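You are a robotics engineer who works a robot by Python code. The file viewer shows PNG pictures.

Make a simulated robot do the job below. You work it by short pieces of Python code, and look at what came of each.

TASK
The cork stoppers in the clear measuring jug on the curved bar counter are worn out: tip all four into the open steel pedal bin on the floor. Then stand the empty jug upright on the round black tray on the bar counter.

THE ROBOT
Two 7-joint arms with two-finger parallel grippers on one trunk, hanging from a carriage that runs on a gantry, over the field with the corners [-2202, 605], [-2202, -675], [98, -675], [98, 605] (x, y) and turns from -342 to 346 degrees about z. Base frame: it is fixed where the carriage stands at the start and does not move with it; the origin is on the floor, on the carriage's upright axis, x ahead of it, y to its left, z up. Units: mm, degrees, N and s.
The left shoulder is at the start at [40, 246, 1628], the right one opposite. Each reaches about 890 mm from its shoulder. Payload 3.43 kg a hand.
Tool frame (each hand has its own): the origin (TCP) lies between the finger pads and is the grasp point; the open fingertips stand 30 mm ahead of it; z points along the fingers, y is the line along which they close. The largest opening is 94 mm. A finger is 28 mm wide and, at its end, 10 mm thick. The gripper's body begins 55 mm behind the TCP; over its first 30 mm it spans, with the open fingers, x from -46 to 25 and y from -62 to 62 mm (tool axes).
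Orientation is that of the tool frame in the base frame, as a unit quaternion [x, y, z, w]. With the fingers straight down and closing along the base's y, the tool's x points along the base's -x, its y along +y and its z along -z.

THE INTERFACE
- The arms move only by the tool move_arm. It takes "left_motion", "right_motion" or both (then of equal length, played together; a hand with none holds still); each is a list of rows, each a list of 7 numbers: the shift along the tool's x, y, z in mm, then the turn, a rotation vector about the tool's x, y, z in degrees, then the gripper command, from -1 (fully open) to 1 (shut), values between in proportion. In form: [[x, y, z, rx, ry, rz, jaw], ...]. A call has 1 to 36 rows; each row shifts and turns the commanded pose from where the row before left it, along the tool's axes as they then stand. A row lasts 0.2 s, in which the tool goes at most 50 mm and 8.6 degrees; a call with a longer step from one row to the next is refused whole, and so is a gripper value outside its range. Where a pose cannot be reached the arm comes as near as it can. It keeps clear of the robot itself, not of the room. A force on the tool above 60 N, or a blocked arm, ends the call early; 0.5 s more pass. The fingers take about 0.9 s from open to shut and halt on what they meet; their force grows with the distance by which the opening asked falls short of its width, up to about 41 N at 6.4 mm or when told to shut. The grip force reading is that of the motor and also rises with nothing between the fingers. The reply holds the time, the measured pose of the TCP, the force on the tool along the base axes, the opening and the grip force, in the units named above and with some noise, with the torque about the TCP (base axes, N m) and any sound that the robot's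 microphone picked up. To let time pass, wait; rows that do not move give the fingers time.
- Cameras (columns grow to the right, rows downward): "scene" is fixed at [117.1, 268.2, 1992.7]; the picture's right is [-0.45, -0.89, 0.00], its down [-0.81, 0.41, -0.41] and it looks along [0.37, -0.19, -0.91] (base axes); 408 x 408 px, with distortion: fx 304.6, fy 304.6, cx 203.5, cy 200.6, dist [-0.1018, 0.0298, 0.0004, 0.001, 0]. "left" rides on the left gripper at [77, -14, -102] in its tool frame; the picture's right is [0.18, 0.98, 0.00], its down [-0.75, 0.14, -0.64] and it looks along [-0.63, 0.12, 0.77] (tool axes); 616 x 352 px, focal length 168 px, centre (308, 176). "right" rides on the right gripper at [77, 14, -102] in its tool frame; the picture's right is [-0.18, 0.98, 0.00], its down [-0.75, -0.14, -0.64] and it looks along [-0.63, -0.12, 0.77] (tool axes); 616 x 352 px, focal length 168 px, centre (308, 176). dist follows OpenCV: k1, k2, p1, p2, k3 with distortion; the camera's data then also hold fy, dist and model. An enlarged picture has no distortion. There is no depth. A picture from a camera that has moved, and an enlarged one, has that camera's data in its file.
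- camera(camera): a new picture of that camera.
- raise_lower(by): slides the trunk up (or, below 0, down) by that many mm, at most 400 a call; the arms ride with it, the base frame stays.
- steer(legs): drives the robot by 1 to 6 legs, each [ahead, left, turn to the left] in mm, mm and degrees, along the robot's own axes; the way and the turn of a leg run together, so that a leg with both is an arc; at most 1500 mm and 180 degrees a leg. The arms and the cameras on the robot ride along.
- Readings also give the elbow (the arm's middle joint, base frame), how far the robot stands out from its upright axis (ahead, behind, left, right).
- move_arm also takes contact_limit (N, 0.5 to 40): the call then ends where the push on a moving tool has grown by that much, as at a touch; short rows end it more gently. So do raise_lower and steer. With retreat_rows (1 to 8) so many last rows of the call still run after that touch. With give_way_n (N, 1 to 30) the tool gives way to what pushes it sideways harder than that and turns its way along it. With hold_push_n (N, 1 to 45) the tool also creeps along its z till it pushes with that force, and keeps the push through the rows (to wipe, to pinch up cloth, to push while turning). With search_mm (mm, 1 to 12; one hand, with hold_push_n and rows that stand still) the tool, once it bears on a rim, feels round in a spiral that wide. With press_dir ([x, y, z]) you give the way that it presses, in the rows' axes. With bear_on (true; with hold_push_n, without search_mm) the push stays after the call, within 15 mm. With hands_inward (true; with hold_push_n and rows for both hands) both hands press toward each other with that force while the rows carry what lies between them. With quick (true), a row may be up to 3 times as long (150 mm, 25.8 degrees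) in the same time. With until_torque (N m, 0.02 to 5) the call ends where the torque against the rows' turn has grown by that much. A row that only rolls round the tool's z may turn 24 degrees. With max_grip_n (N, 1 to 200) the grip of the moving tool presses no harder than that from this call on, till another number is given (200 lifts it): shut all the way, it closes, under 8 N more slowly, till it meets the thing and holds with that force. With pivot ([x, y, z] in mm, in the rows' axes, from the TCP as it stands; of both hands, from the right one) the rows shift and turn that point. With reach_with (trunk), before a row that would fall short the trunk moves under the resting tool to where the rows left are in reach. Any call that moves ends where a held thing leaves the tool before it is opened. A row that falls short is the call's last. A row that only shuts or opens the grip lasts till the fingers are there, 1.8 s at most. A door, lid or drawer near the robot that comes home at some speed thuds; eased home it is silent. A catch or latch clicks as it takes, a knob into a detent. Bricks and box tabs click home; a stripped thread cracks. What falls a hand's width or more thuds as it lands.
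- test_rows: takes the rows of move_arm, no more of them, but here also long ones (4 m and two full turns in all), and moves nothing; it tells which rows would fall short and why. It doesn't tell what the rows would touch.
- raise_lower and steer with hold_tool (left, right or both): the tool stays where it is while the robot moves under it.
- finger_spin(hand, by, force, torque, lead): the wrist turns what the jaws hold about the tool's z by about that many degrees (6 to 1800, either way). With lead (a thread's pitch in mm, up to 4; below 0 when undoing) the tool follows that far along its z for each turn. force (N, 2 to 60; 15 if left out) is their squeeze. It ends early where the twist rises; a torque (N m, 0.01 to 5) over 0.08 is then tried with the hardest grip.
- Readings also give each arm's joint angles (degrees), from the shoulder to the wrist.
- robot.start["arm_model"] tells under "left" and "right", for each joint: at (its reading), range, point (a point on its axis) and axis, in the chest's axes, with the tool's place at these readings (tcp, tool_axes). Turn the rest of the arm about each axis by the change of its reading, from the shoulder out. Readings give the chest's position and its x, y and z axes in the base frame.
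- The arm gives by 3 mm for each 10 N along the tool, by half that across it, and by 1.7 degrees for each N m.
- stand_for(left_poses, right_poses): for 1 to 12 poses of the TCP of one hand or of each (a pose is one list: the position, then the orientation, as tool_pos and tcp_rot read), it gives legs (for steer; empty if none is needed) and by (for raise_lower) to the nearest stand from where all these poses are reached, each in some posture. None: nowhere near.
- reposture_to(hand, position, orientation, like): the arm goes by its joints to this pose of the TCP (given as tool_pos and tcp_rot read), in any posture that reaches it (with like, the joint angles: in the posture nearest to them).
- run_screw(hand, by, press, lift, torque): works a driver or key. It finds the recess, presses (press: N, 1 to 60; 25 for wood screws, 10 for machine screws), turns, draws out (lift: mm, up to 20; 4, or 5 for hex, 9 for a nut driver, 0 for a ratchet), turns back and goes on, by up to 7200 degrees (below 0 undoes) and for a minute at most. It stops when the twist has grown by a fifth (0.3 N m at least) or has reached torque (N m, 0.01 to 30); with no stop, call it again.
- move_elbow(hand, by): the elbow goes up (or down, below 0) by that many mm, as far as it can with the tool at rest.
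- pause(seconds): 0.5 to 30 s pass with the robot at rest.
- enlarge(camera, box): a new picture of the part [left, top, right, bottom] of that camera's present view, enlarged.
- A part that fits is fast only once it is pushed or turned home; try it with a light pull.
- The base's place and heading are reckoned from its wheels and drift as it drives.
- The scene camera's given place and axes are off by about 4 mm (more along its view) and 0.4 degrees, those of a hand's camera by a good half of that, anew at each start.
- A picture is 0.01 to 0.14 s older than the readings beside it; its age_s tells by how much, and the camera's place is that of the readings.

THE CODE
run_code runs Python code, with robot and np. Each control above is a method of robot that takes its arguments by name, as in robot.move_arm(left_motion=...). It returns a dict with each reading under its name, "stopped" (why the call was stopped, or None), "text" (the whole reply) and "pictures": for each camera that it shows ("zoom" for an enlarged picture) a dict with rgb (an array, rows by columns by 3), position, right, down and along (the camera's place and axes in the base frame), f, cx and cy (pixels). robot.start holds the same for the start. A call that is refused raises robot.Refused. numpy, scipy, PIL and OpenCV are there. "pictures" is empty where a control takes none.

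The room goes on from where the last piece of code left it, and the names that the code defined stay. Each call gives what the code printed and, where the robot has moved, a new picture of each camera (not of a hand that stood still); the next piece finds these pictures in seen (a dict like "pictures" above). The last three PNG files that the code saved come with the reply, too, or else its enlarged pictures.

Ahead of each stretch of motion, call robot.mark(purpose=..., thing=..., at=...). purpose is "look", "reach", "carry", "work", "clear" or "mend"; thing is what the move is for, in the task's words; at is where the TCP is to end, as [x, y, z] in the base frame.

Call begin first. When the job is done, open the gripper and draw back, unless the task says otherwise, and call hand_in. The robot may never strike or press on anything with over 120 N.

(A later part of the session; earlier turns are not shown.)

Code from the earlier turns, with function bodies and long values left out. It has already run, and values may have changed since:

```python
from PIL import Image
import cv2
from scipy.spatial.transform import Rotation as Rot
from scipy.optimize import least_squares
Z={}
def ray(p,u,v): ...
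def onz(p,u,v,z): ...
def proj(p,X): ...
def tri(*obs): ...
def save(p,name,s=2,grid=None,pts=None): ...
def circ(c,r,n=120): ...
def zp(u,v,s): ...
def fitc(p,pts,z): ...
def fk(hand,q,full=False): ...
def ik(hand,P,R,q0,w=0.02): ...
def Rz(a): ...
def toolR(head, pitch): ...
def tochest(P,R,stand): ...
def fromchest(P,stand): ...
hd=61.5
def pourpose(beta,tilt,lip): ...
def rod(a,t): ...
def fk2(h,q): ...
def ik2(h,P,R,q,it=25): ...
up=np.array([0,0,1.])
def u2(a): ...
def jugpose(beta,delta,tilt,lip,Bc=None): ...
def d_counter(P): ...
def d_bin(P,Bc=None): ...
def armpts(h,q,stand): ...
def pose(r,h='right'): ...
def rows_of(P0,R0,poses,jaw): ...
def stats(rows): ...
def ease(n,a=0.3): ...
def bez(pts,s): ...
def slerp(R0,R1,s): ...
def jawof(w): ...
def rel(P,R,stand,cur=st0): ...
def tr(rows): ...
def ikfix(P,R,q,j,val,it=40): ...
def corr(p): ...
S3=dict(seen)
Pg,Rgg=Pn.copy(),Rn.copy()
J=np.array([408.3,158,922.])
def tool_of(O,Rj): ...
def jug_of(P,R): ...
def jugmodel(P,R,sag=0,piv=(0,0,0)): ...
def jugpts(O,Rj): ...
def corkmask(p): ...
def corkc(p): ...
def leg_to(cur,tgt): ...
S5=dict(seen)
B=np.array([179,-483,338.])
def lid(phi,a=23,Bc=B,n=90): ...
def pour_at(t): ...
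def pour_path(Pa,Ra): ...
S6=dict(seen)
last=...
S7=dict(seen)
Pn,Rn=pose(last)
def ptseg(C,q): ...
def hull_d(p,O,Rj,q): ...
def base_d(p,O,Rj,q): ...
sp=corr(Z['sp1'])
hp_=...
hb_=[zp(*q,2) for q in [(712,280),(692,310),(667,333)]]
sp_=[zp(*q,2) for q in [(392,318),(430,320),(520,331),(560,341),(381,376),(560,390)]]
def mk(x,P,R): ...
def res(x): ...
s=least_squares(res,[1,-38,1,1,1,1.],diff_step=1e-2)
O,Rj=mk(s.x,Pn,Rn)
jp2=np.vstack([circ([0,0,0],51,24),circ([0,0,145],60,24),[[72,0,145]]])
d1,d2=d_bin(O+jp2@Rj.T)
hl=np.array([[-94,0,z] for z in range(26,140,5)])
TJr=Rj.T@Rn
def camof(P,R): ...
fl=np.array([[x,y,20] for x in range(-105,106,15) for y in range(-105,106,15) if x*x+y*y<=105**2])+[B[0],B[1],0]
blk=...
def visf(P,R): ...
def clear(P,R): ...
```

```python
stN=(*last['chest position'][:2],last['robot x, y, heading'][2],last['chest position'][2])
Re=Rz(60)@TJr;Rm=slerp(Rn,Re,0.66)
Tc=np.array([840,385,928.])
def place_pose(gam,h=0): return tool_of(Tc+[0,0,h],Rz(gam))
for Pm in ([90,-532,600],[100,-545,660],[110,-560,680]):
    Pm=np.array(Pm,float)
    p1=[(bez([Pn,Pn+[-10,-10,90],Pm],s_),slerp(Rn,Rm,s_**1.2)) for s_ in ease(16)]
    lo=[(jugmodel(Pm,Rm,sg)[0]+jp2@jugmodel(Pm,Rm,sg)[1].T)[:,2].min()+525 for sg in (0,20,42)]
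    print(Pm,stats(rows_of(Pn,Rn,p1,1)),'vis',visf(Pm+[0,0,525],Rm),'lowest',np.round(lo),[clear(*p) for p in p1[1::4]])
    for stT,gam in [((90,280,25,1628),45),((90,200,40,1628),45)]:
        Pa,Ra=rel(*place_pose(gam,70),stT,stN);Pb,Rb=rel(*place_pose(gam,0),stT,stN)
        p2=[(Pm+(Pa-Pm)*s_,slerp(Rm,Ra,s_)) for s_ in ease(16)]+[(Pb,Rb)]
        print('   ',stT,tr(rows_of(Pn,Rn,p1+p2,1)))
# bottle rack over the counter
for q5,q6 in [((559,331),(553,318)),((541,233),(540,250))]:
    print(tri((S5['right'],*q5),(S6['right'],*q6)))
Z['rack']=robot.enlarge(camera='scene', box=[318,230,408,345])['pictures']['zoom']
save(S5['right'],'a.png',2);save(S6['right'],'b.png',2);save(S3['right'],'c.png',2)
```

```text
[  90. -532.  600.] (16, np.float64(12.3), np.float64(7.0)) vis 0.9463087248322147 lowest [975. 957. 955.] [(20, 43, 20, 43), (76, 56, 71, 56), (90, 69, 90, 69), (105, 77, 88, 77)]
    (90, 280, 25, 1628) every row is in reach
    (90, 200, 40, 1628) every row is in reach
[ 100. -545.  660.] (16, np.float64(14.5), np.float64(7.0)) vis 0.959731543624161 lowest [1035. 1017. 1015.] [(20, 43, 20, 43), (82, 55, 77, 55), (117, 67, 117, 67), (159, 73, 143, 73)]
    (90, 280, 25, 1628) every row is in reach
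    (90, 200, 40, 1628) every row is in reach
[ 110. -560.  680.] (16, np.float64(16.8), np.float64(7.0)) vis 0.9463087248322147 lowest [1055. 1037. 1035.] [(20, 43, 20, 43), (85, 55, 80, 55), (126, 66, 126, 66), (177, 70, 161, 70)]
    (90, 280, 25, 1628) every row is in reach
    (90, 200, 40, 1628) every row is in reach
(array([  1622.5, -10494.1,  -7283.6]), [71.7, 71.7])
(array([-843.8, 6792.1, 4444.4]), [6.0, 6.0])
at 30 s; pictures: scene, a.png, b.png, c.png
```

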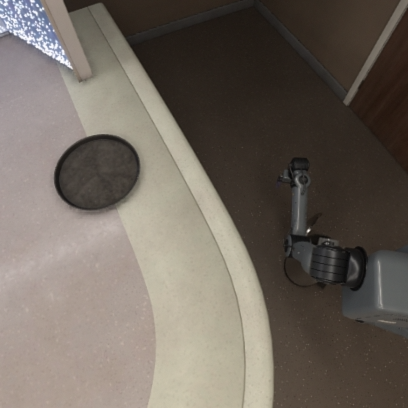

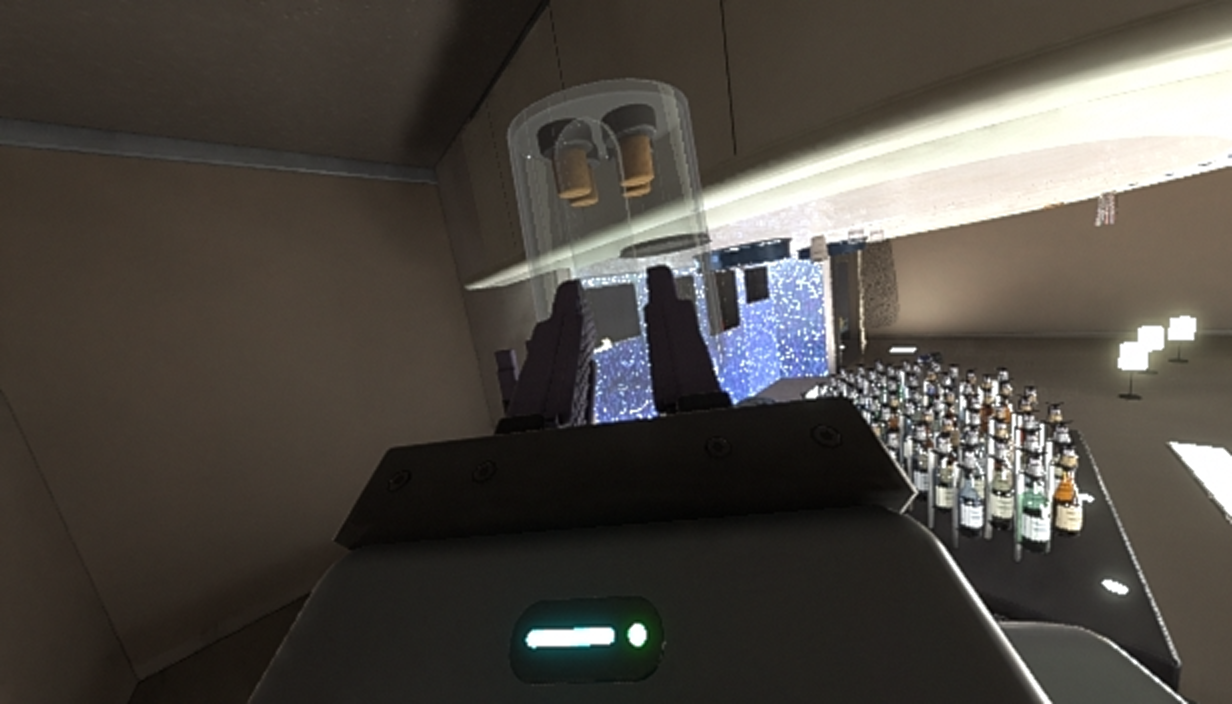

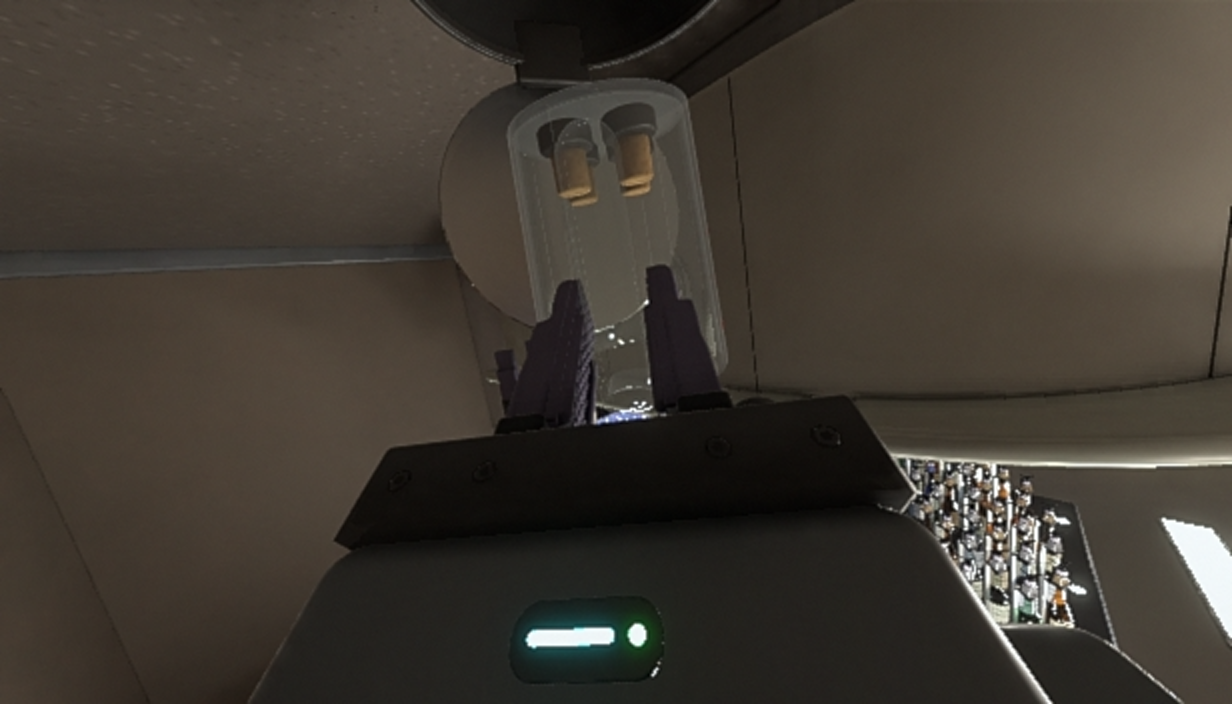

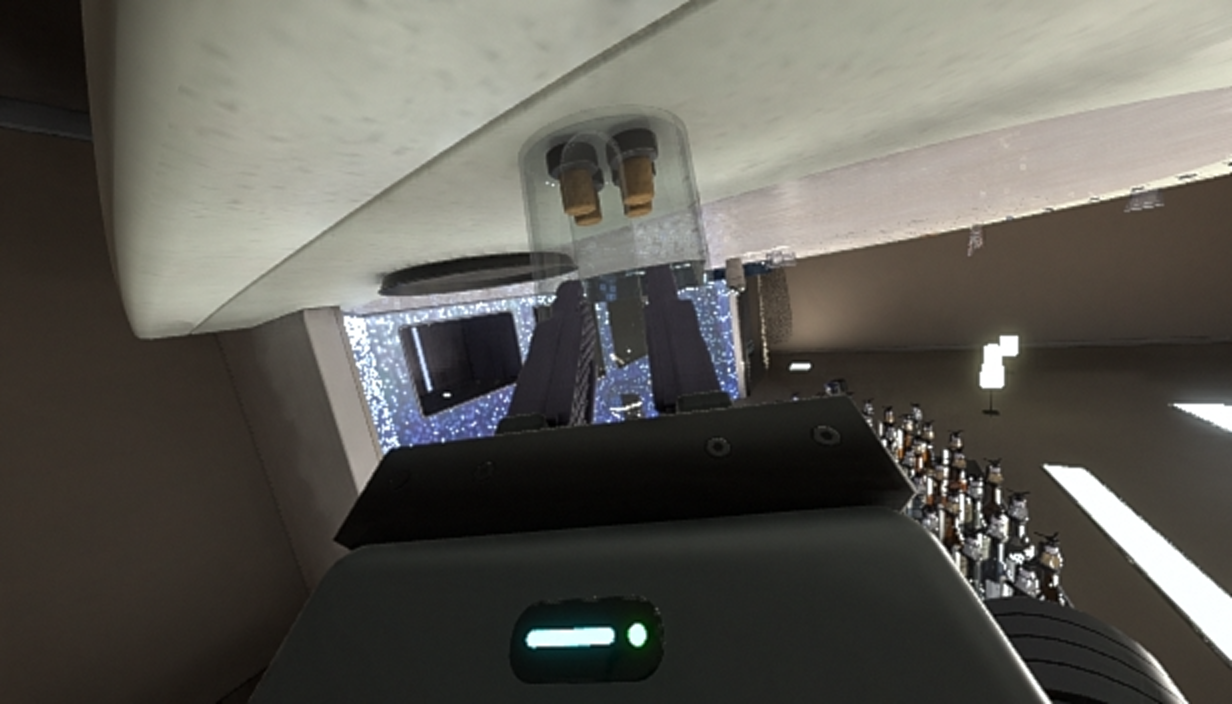

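```python
Pm=np.array([100,-545,660.])
p1=[(bez([Pn,Pn+[-10,-10,90],Pm],s_),slerp(Rn,Rm,s_**1.2)) for s_ in ease(16)]
robot.mark(purpose='carry',thing='empty measuring jug, up from the bin toward the tray',at=[float(x) for x in Pm+[0,0,525]])
last=robot.move_arm(right_motion=rows_of(Pn,Rn,p1,1));print(last['text'])
Z['p2']=robot.enlarge(camera='right', box=[200,20,560,225])['pictures']['zoom']
Pn,Rn=pose(last)
save(Z['p2'],'a.png',2,pts=jugpts(*jug_of(Pn,Rn)))
im=Z['p2']['rgb'].astype(float)/255;Image.fromarray((255*np.clip(im*2.5,0,1)**0.7).astype(np.uint8)).resize((1232,704),Image.BICUBIC).save('b.png')
```

```text
clock: 33.9
left_tool_pos: [537.6, -412.9, 643.6]
left_tcp_rot: [0.322, 0.947, 0.0, 0.0]
left_force: [0.5, 0.8, -0.6]
left_torque: [0.0, 0.0, -0.01]
left_grip_width: 94.1
left_gripper_force: 0.0
left_joint angles: [18.6, 2.1, 2.2, 83.2, 6.0, -101.9, -8.6]
left_elbow: [240.3, -213.9, 792.3]
right_tool_pos: [101.7, -545.8, 658.3]
right_tcp_rot: [-0.582, 0.768, -0.198, 0.181]
right_force: [0.0, 0.7, -2.3]
right_torque: [-0.11, 0.09, 0.02]
right_grip_width: 25.8
right_gripper_force: 41.4
right_joint angles: [-36.3, 8.6, -32.8, 132.9, 29.8, -62.6, -114.5]
right_elbow: [-343.9, -453.0, 815.7]
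right joints allow a turn about the tool's z of: [30.0, -250.0]
trunk travel left (down, up): [-256.0, 525.0]
robot x, y, heading: [-62.4, -312.4, -37.4]
stands out: [582.0, 219.0, 346.0, 357.0]
chest position: [-61.6, -311.8, 1102.2]
chest axes: [[0.7931, -0.6091, -0.0001], [0.6091, 0.7931, 0.0], [0.0, -0.0001, 1.0]]
at 34 s; pictures: scene, right, a.png, b.png
```

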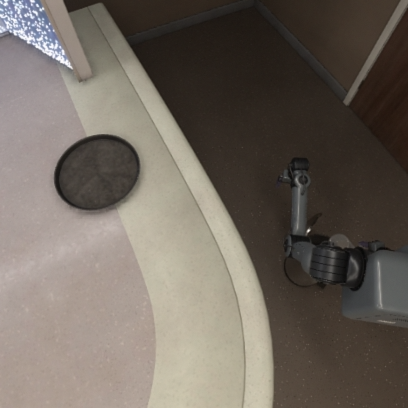

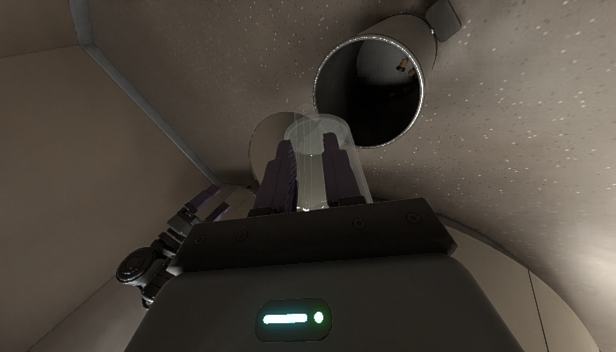

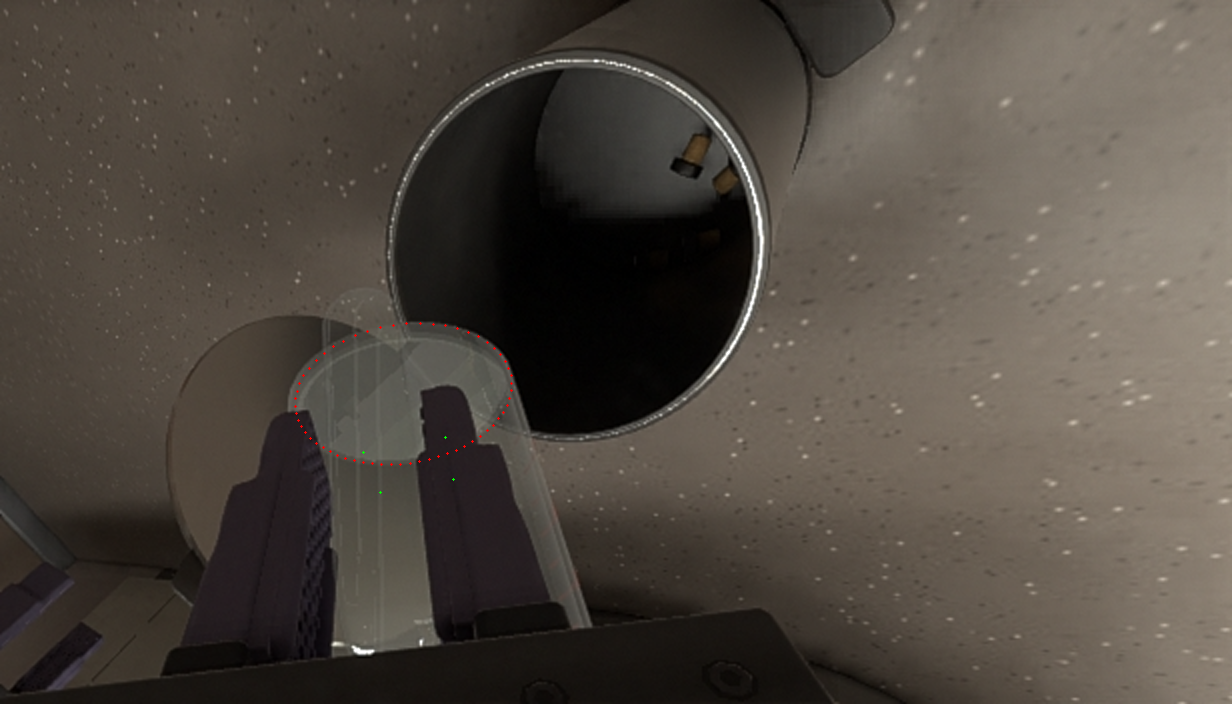

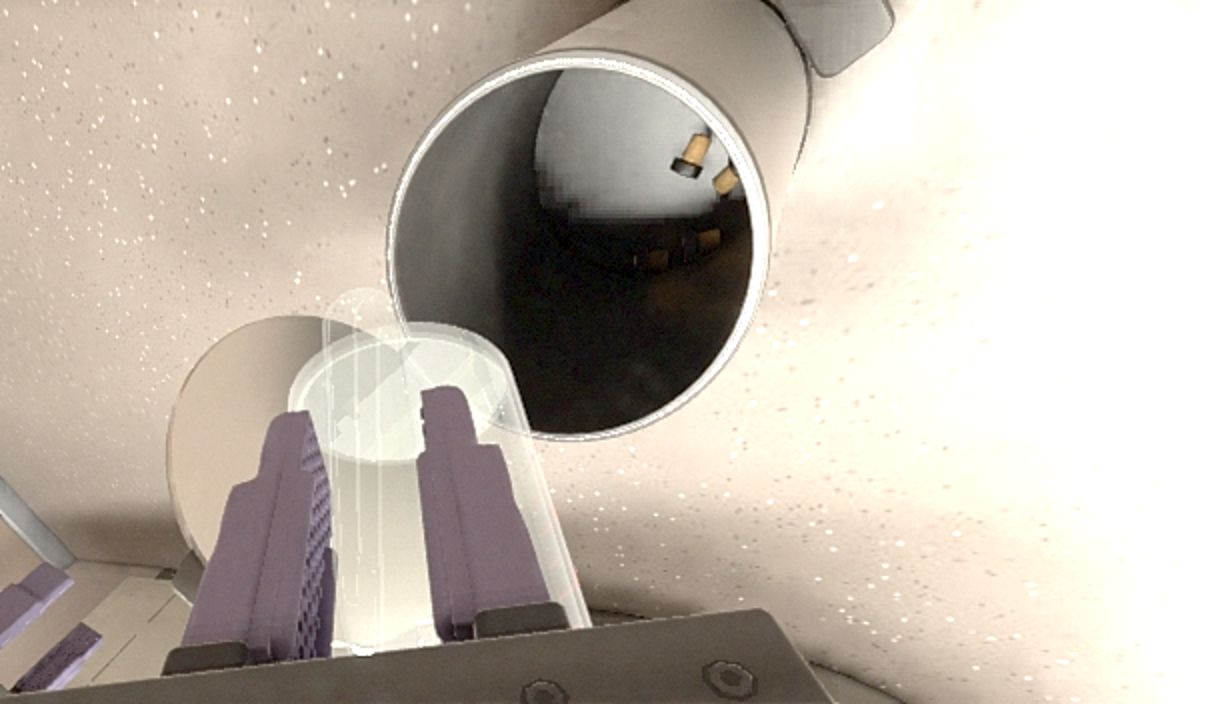

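```python
S8=dict(seen)
ims=[robot.enlarge(camera='right', box=[350,45,430,115])['pictures']['zoom'] for i in range(3)]
im=np.mean([p['rgb'].astype(float) for p in ims],0)/255
Image.fromarray((255*np.clip(im*3,0,1)**0.55).astype(np.uint8)).resize((1232,704),Image.BICUBIC).save('a.png')
print([onz(Z['p2'],*zp(*q,2),25) for q in [(695,152),(727,180),(708,240),(657,260)]])
for q5,q6 in [((1070,510),(1062,612)),((1115,586),(1078,591))]:
    print(tri((S5['right'],*zp(*q5,2)),(S6['right'],*zp(*q6,2))))
print(tri((S5['right'],*zp(1055,410,2)),(S3['right'],*zp(1050,540,2))),tri((S5['right'],*zp(935,357,2)),(S3['right'],*zp(838,384,2))))
```

```text
[array([ 146.1, -470.4,   25. ]), array([ 122.7, -436.7,   25. ]), array([ 144.1, -386.4,   25. ]), array([ 193.5, -380.4,   25. ])]
(array([-217.9, 1573.2, 2307.4]), [0.3, 0.3])
(array([-766.9, 4925.9, 4745.4]), [163.6, 163.6])
(array([-100. , 1045.3, 1693.7]), [29.2, 29.2]) (array([ 369.7, 3381.7, 2075.9]), [5.2, 5.2])
at 34 s; pictures: a.png
```

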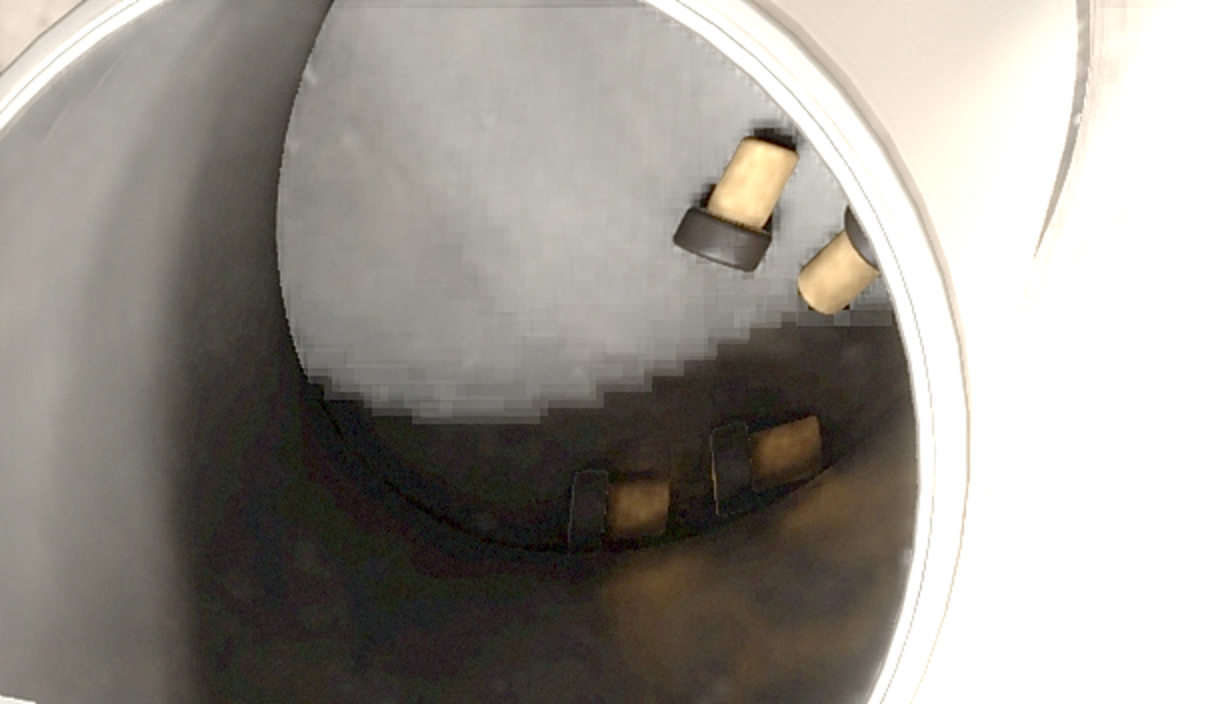

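```python
t2=corr(Z['tray2'])
g=cv2.GaussianBlur(t2['rgb'].astype(np.float32).mean(2),(0,0),0.8);m=(g<100).astype(np.uint8)
cs,_=cv2.findContours(m,cv2.RETR_EXTERNAL,cv2.CHAIN_APPROX_NONE);c=max(cs,key=cv2.contourArea)[:,0,:].astype(float)
for z in (945,950): print(z,fitc(t2,c[::8],z))
Tc=np.array([*fitc(t2,c[::8],948)[0][:2],927.]);print(Tc)
save(t2,'a.png',2,pts=[(circ([*Tc[:2],948],173),(255,0,0)),(circ([*Tc[:2],927],158),(0,255,0))])
save(Z['g1b'],'b.png',2,pts=[(circ([*Tc[:2],948],173),(255,0,0)),(circ([*Tc[:2],922],163),(0,255,0))])
Pn,Rn=pose(last);cur=last['robot x, y, heading']
stN=(*last['chest position'][:2],cur[2],last['chest position'][2])
def arcmax(cur,lg):
    p=np.array([cur[0],cur[1],0.]);xs=[]
    for i in range(100):
        p=p+Rz(cur[2]+lg[2]*(i+.5)/100)@[lg[0]/100,lg[1]/100,0];xs.append(p[0])
    return max(xs)
for stT,gam in [((45,270,35,1628),40),((65,300,25,1628),40),((55,330,30,1628),45),((55,330,30,1628),60)]:
    Pa,Ra=rel(*place_pose(gam,45),stT,stN);Pb,Rb=rel(*place_pose(gam,-8),stT,stN)
    p2=[(Pn+(Pa-Pn)*s_,slerp(Rn,Ra,s_)) for s_ in ease(20)]
    rws=rows_of(Pn,Rn,p2+[(Pb,Rb),(Pb-110*Rb[:,2],Rb)],1)
    P,R=place_pose(gam,0)
    print(stT,gam,round(arcmax(cur,leg_to(cur,stT))),'wrist dist',np.linalg.norm(fromchest([40,-246,0],stT)-(P-190*R[:,2])).round(),stats(rws[:-2]),tr(rws))
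```

```text
945 (array([839.6, 388. , 178.3]), np.float64(5.244778873948917))
950 (array([836.1, 387.5, 177.5]), np.float64(5.219748910474976))
[837.5 387.7 927. ]
(45, 270, 35, 1628) 40 95 wrist dist 662.0 (20, np.float64(30.5), np.float64(7.2)) every row is in reach
(65, 300, 25, 1628) 40 99 wrist dist 671.0 (20, np.float64(28.4), np.float64(6.6)) every row is in reach
(55, 330, 30, 1628) 45 103 wrist dist 661.0 (20, np.float64(30.2), np.float64(6.6)) every row is in reach
(55, 330, 30, 1628) 60 103 wrist dist 684.0 (20, np.float64(31.7), np.float64(5.7)) every row is in reach
at 34 s; pictures: scene, a.png, b.png
```

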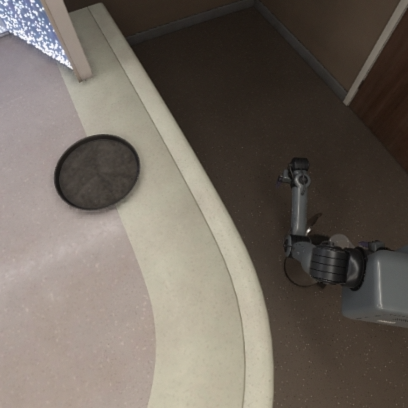

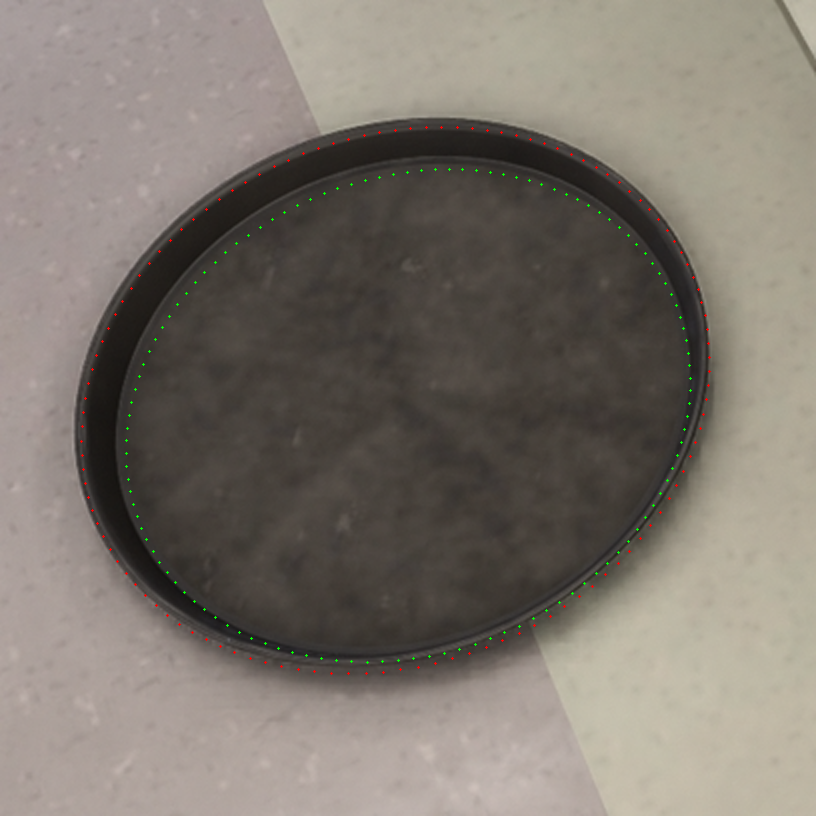

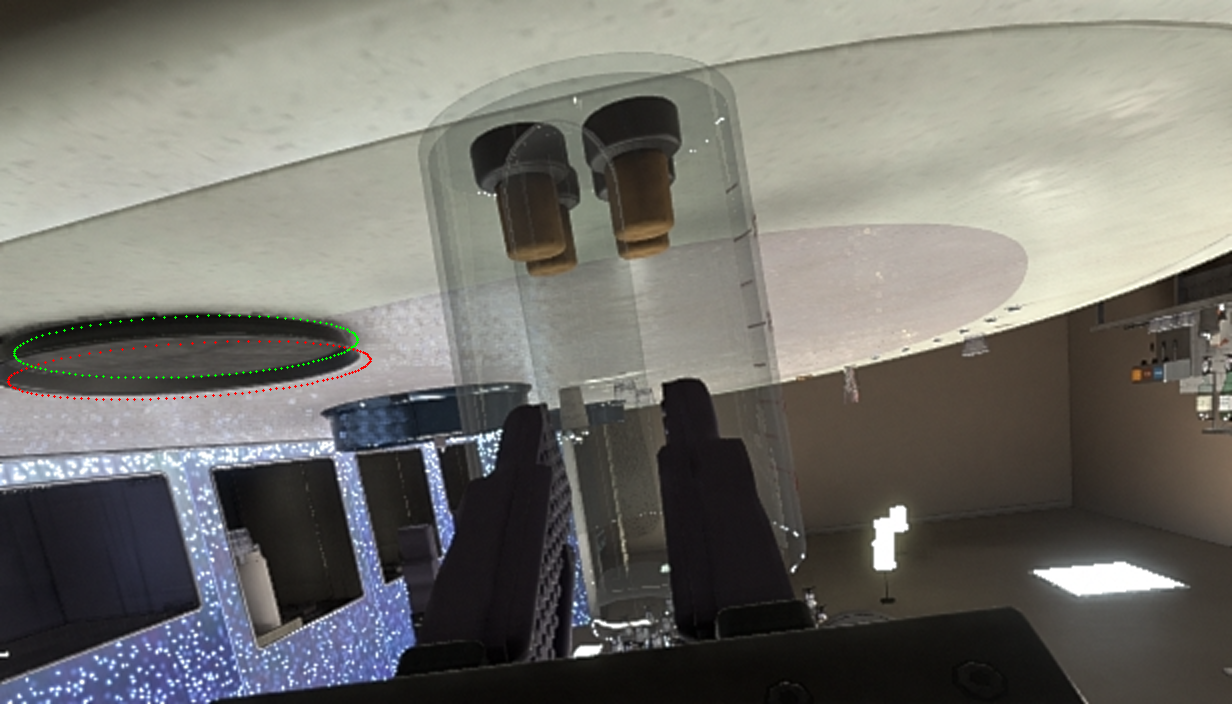

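```python
Tc=np.array([842,385,926.]);stT=(42,290,33,1628);gam=40
robot.mark(purpose='carry',thing='empty measuring jug to the round black tray',at=[float(x) for x in place_pose(gam,0)[0]])
last=robot.raise_lower(by=400);print(last['stopped'],last['right_tool_pos'])
if last['stopped'] is None:
    last=robot.raise_lower(by=125);print(last['stopped'],last['right_tool_pos'],last['left_tool_pos'],last['right_grip_width'],last['right_force'])
if last['stopped'] is None and last['right_tool_pos'][2]>1160 and last['right_grip_width']>20:
    cur=last['robot x, y, heading'];lg=leg_to(cur,stT);print(lg,arcmax(cur,lg))
    last=robot.steer(legs=[lg])
print(last['text'])
```

```text
None [101.0, -545.2, 1058.1]
None [102.3, -545.2, 1183.9] [537.3, -412.3, 1168.6] 25.8 [0.2, -1.4, -1.1]
[86.54027784878055, 645.830121334937, 70.4] 93.1362202733127
clock: 45.5
left_tool_pos: [343.4, 819.1, 1169.0]
left_tcp_rot: [-0.28, 0.96, -0.001, 0.0]
left_force: [0.3, 0.3, 0.6]
left_torque: [0.04, 0.03, 0.0]
left_grip_width: 94.1
left_gripper_force: 0.0
left_joint angles: [18.6, 2.1, 1.9, 83.1, 6.9, -101.8, -9.3]
left_elbow: [57.3, 608.5, 1316.0]
right_tool_pos: [320.4, 364.6, 1183.4]
right_tcp_rot: [0.918, -0.294, 0.056, -0.262]
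right_force: [-0.5, 0.0, -1.8]
right_torque: [-0.12, -0.04, 0.0]
right_grip_width: 25.8
right_gripper_force: 41.4
right_joint angles: [-36.3, 8.4, -32.3, 132.8, 28.5, -62.8, -113.6]
right_elbow: [81.1, -19.6, 1339.8]
trunk travel left (down, up): [-780.0, 1.0]
robot x, y, heading: [50.1, 294.0, 32.9]
stands out: [582.0, 219.0, 345.0, 356.0]
chest position: [44.8, 291.8, 1626.9]
chest axes: [[0.842, 0.5395, 0.0], [-0.5395, 0.842, -0.0003], [-0.0001, 0.0003, 1.0]]
cut short: leg 1
at 46 s; pictures: scene, right, left
```

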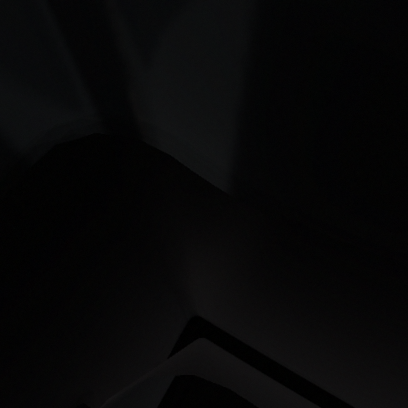

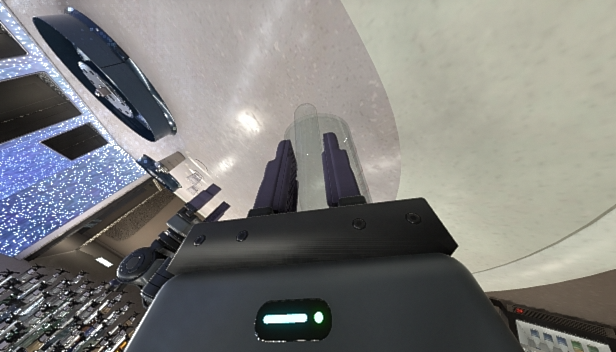

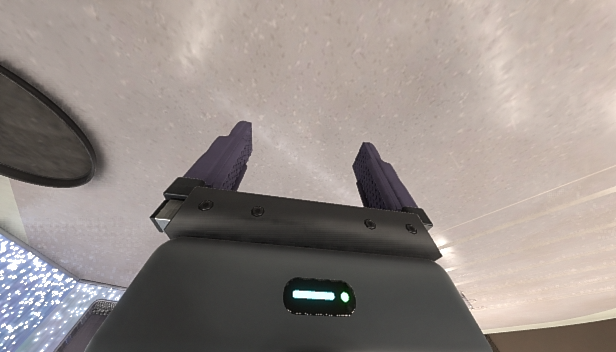

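```python
S9=dict(seen);Pn,Rn=pose(last)
Pa,Ra=place_pose(gam,88)
p2=[(bez([Pn,(Pn+Pa)/2+[60,0,20],Pa],s_),slerp(Rn,Ra,s_)) for s_ in ease(22)]
rows=rows_of(Pn,Rn,p2,1)
Pb,Rb=place_pose(gam,-8)
t=tr(rows_of(Pn,Rn,p2+[(Pb,Rb),(Pb-110*Rb[:,2],Rb)],1));print(stats(rows),t)
print([round(min((jugmodel(P,R,sg)[0]+jp2@jugmodel(P,R,sg)[1].T)[:,2].min() for sg in (0,20,42))) for P,R in p2])
if 'every row' in t:
    robot.mark(purpose='carry',thing='empty measuring jug to the round black tray',at=[float(x) for x in place_pose(gam,0)[0]])
    last=robot.move_arm(right_motion=rows+[[0,0,0,0,0,0,1]]*2);print(last['text'])
    Pn,Rn=pose(last)
    Z['h1']=robot.enlarge(camera='right', box=[220,85,440,220])['pictures']['zoom']
    Z['hl']=robot.enlarge(camera='left', box=[0,40,220,260])['pictures']['zoom']
    tp=[(circ([*Tc[:2],946],175),(0,255,255))]
    save(Z['h1'],'a.png',2,pts=jugpts(*jug_of(Pn,Rn))+tp);save(Z['hl'],'b.png',2,pts=jugpts(*jug_of(Pn,Rn))+tp)
```

```text
(22, np.float64(31.2), np.float64(6.4)) every row is in reach
[1013, 1012, 1011, 1009, 1006, 1003, 1000, 996, 992, 988, 984, 979, 974, 969, 964, 958, 953, 948, 944, 941, 939, 938]
clock: 52.0
left_tool_pos: [342.5, 820.4, 1168.8]
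left_tcp_rot: [-0.281, 0.96, 0.0, 0.0]
left_force: [0.9, 0.2, -0.4]
left_mean force: [-0.21, 0.08, 0.04]
left_torque: [0.0, -0.04, -0.03]
left_grip_width: 94.1
left_gripper_force: 0.0
left_joint angles: [18.6, 2.1, 1.9, 83.1, 6.9, -101.8, -9.3]
left_elbow: [57.3, 608.5, 1316.0]
right_tool_pos: [762.8, 319.3, 1120.0]
right_tcp_rot: [-0.307, 0.928, 0.062, 0.203]
right_force: [0.5, -0.5, -0.7]
right_mean force: [0.13, -0.14, -1.65]
right_torque: [-0.09, 0.1, 0.02]
right_grip_width: 25.8
right_gripper_force: 40.4
right_joint angles: [22.5, -0.8, 21.8, 68.9, -2.5, -67.1, -23.2]
right_elbow: [346.7, 184.2, 1323.6]
right joints allow a turn about the tool's z of: [340.0, -300.0]
trunk travel left (down, up): [-780.0, 1.0]
robot x, y, heading: [50.0, 294.3, 32.9]
stands out: [643.0, 94.0, 346.0, 418.0]
chest position: [44.5, 292.2, 1627.1]
chest axes: [[0.8418, 0.5398, -0.0001], [-0.5398, 0.8418, 0.0], [0.0001, 0.0001, 1.0]]
at 52 s; pictures: scene, right, a.png, b.png
```

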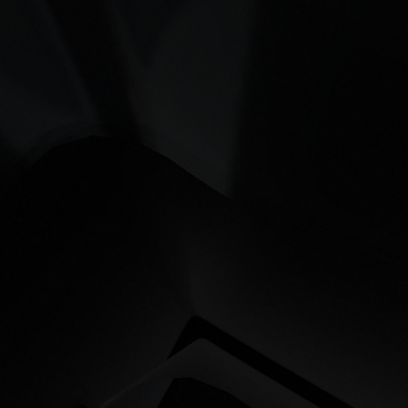

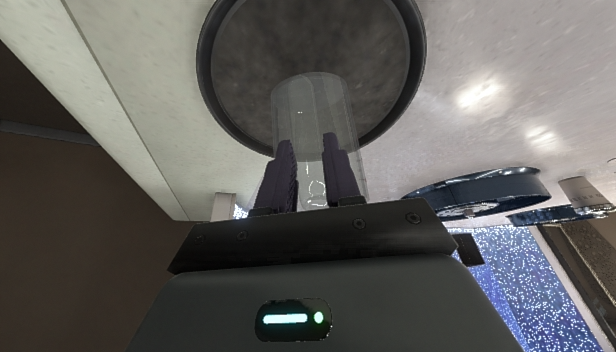

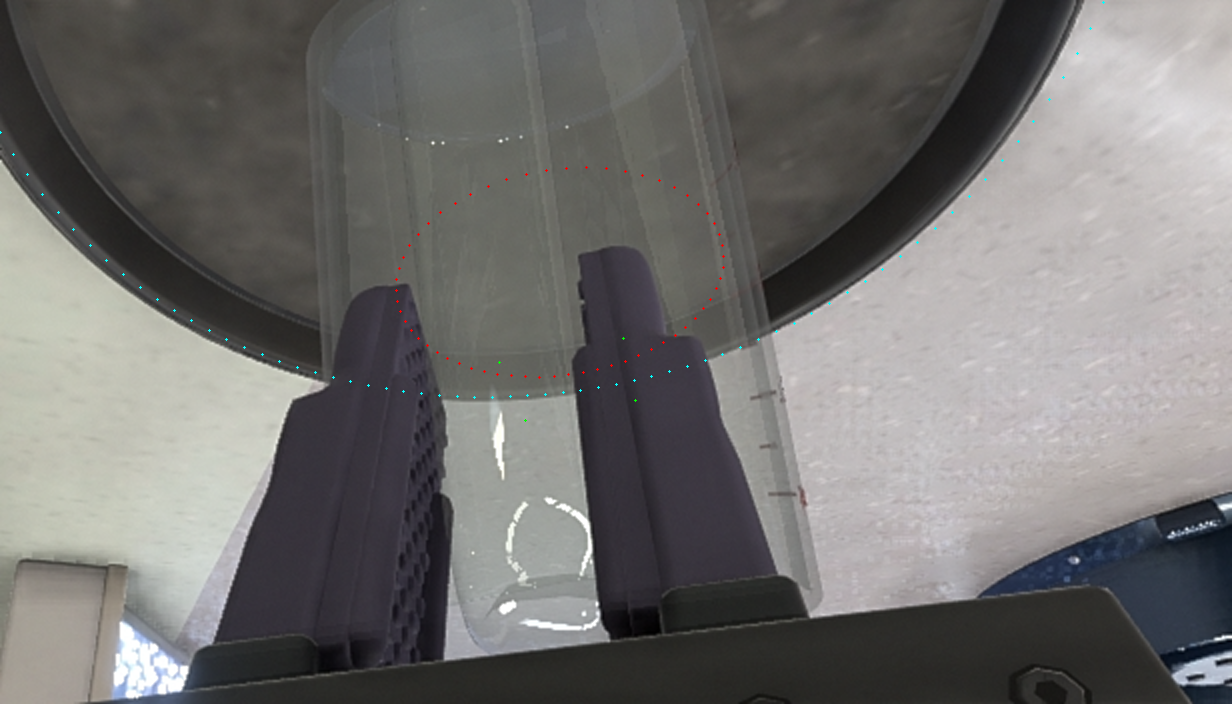

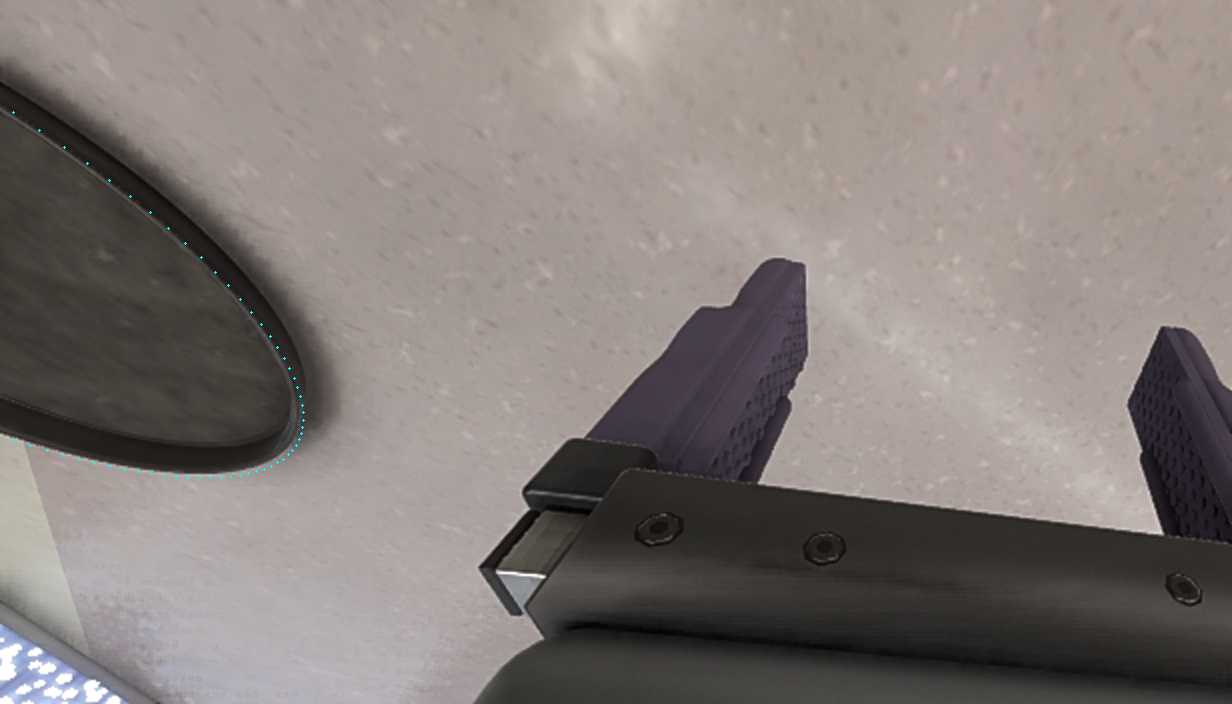

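```python
S10=dict(seen)
Z['h2']=robot.enlarge(camera='right', box=[190,50,430,215])['pictures']['zoom']
def enh(p,name,pts=None,gain=1.6):
    q=dict(p);im=p['rgb'].astype(np.float32);bl=cv2.GaussianBlur(im,(0,0),6)
    q['rgb']=np.clip(bl*1.2+(im-bl)*gain*2,0,255).astype(np.uint8);save(q,name,2,pts=pts)
enh(Z['h2'],'a.png')
enh(Z['h2'],'b.png',jugpts(*jugmodel(Pn,Rn,25)))
```

```text
at 52 s; pictures: a.png, b.png
```

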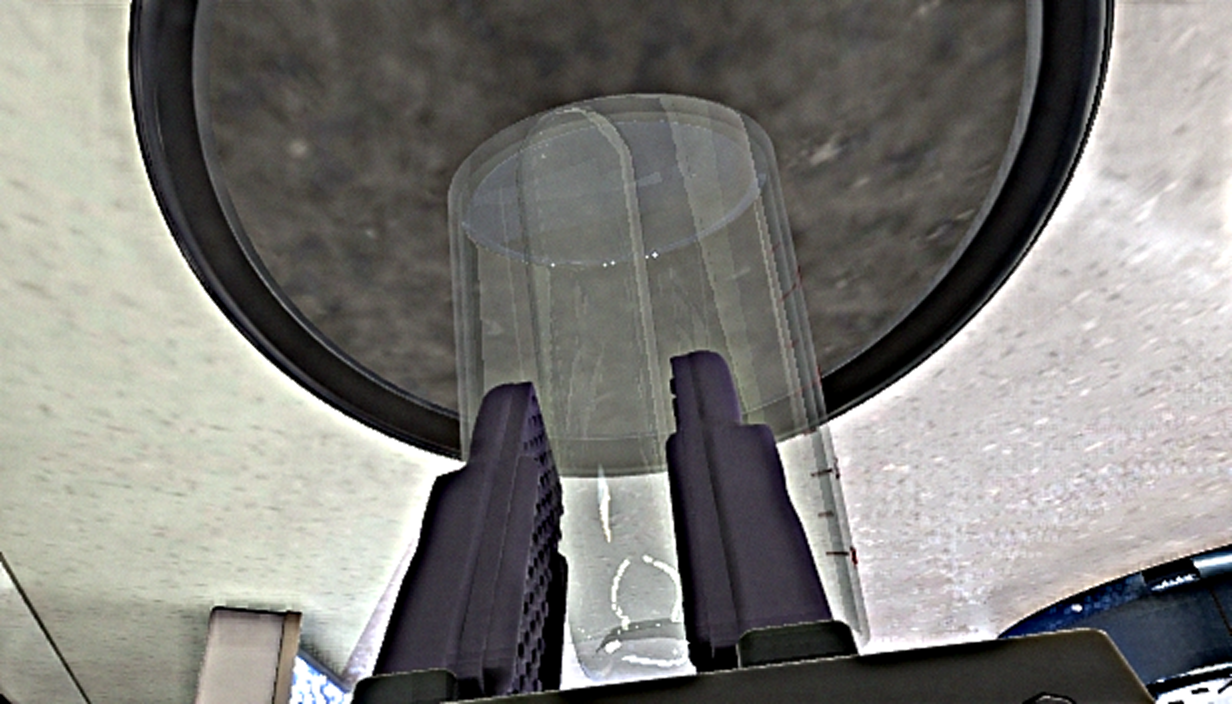

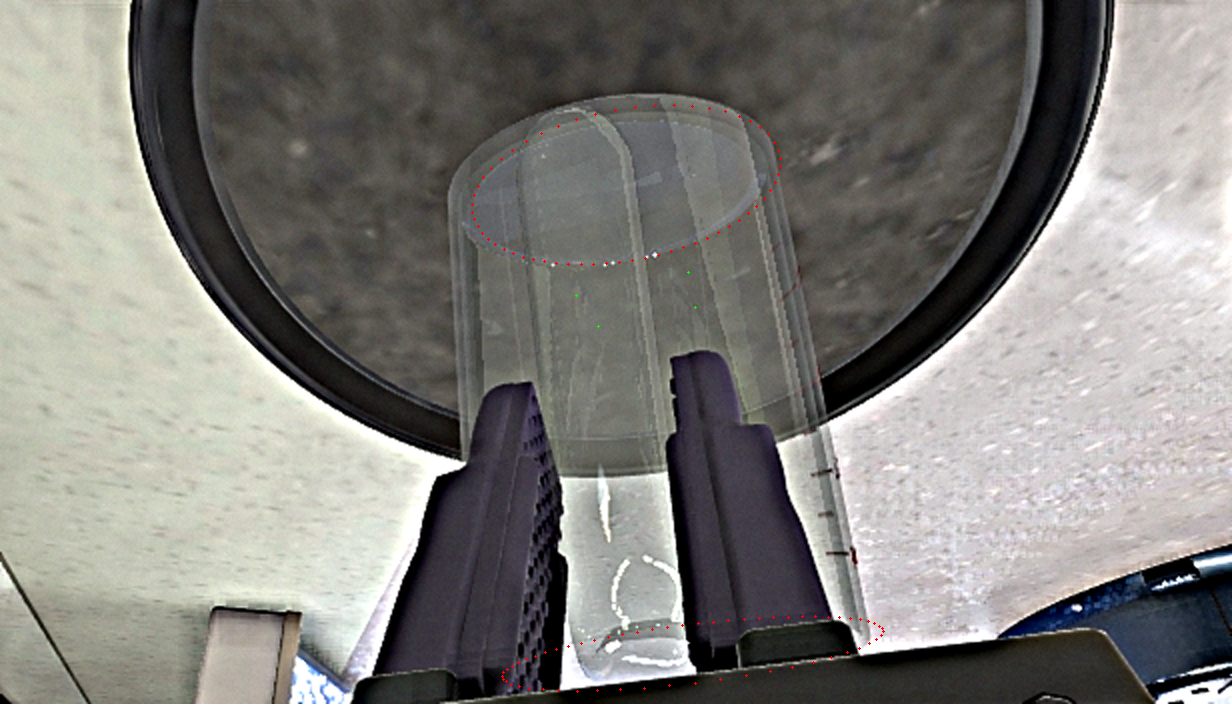

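```python
def feat_res(p,O,Rj,sil,inner,hend,mp,rim=()):
    rb,rt,ri,hz=mp
    X=np.vstack([circ([0,0,0],rb,120),circ([0,0,145],rt,120)])@Rj.T+O
    Hh=cv2.convexHull(proj(p,X).astype(np.float32))
    r=[cv2.pointPolygonTest(Hh,(float(q[0]),float(q[1])),True) for q in sil]
    Ci=proj(p,circ([0,0,3.5],ri,120)@Rj.T+O).astype(np.float32)
    r+=[cv2.pointPolygonTest(Ci.reshape(-1,1,2),(float(q[0]),float(q[1])),True) for q in inner]
    r+=list(0.5*(proj(p,O+Rj@[-94,0,hz])[0]-hend))
    return np.array(r)
Z2=lambda L:[zp(*q,2) for q in L]
g0s=Z2([(385,145),(395,115),(430,85),(500,52),(560,35),(610,31),(670,38),(715,58),(733,85),(392,220),(405,330),(413,400),(745,160),(762,260),(775,360)])
g0i=Z2([(440,191),(460,194),(550,195),(575,192)])
def r0(x): return np.r_[feat_res(Z['g0'],J+x[:3],Rz(hd+x[3]),g0s,g0i,zp(533,84,2),x[4:]),x[0]*0.4,x[1]*0.4,(x[5]-59.5)*2]
s0=least_squares(r0,[0.5,0.5,-1,0.5,50.5,59.5,47,26],diff_step=1e-2);print(s0.x,s0.fun);mp=s0.x[4:]
print('grip in jug at grasp',Rz(hd).T@(Pg-J-s0.x[:3]))
hs=Z2([(449,197),(460,168),(500,133),(560,107),(640,94),(700,99),(750,120),(773,150),(452,280),(457,370),(461,450),(785,210),(800,280),(820,390),(845,520),(867,625)])
hi=Z2([(553,265),(605,264),(650,256),(500,251),(720,225)])
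def fitpose(p,sil,inner,hend,P,R,x0):
    def r1(x):
        O,Rj=mk(x-100,P,R);x=x-100
        return np.r_[feat_res(p,O,Rj,sil,inner,hend,mp),0.05*x[3],0.3*x[4],0.05*x[5]]
    s=least_squares(r1,np.array(x0)+100.,diff_step=1e-3);return s.x-100,s.fun
x,f=fitpose(Z['h2'],hs,hi,zp(575,107,2),Pn,Rn,[1,25,1,1,1,1]);print(x,f)
O,Rj=mk(x,Pn,Rn);print(O,'tilt',np.degrees(np.arccos(Rj[2,2])),Rj[:,2]*100,'grip in jug',Rj.T@(Pn-O),'lowest',(O+jp2@Rj.T)[:,2].min())
print((Rj.T@Rn*100))
```

```text
[ 0.3 -1.1 -0.1 -2.2 50.7 59.6 44.5 27.7] [ 1.2  1.4  1.6  0.6 -1.1 -1.2 -0.4  0.  -0.9 -0.3 -1.1 -1.7 -0.4 -0.2
  1.9 -0.8  0.5  0.6  0.1  0.1 -0.   0.1 -0.4  0.3]
grip in jug at grasp [-97.    0.5 102. ]
[ 1.9 25.2  3.6  2.8  1.7 -4.5] [ 0.7  0.4  0.1 -0.2 -0.2  0.   0.6  0.1 -0.1 -0.3 -0.7 -0.  -0.7  0.1
  0.2 -0.5 -0.1  0.2  0.1  0.1  0.4 -0.1 -0.1  0.1  0.5 -0.2]
[797.2 346.4 983.8] tilt 25.289977091893103 [34.9 24.6 90.4] grip in jug [-97.7  -1.3 104.4] lowest 962.0351334641653
[[-64.6  -0.7  76.4]
 [ -1.9 100.   -0.7]
 [-76.3  -1.9 -64.6]]
at 52 s; pictures: none, as the robot has not moved
```

```python
TJp=Rj.T@(Pn-O);TJr=Rj.T@Rn
ax=np.cross(up,Rj[:,2]);th=np.arcsin(np.linalg.norm(ax));ax/=np.linalg.norm(ax);dd=np.cross(ax,up)
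Rup=rod(ax,-th)@Rj;eJ=Rup.T@(50.7*dd);E0=O+Rj@eJ
E1=np.array([840,384,927.])+50.7*dd;print(E0,E1,Rup[:,2],Rup[:,0]*100)
def sm(t): t=np.clip(t,0,1);return t*t*(3-2*t)
N=20;path=[]
for i in range(1,N+1):
    a=sm(i/8);b=sm((i-1)/9);c=sm((i-7)/13)
    E=np.r_[E0[:2]+(E1[:2]-E0[:2])*a,E0[2]+(E1[2]+2-E0[2])*b]
    Rk=rod(ax,-th*c)@Rj;path.append(tool_of(E-Rk@eJ,Rk))
Pf,Rf=path[-1];print(Pf,Rf[:,2]*100,'camera z',(Pf+Rf@[77,14,-102]))
rows=rows_of(Pn,Rn,path,1)
t=tr(rows_of(Pn,Rn,path+[(Pf-[0,0,10],Rf),(Pf-110*Rf[:,2],Rf)],1));print(stats(rows),t)
if 'every row' in t:
    robot.mark(purpose='carry',thing='empty measuring jug onto the round black tray',at=[float(x) for x in Pf-[0,0,3]])
    last=robot.move_arm(right_motion=rows);print(last['stopped'],last['right_tool_pos'],last['right_force'],last['right_torque'])
    Pn,Rn=pose(last)
    Z['h3']=robot.enlarge(camera='right', box=[190,40,430,215])['pictures']['zoom']
    enh(Z['h3'],'a.png',jugpts(*jug_of(Pn,Rn)),gain=1.0)
```

```text
[834.7 372.8 962.2] [881.5 413.2 927. ] [-0. -0.  1.] [81.2 58.4  0. ]
[ 761.4  325.9 1033.4] [ 62.4  44.  -64.6] camera z [ 650.   262.  1040.2]
(20, np.float64(12.5), np.float64(2.9)) every row is in reach
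None [761.2, 325.0, 1033.2] [-0.7, -1.2, 0.7] [0.06, -0.09, 0.01]
at 56 s; pictures: scene, right, a.png
```

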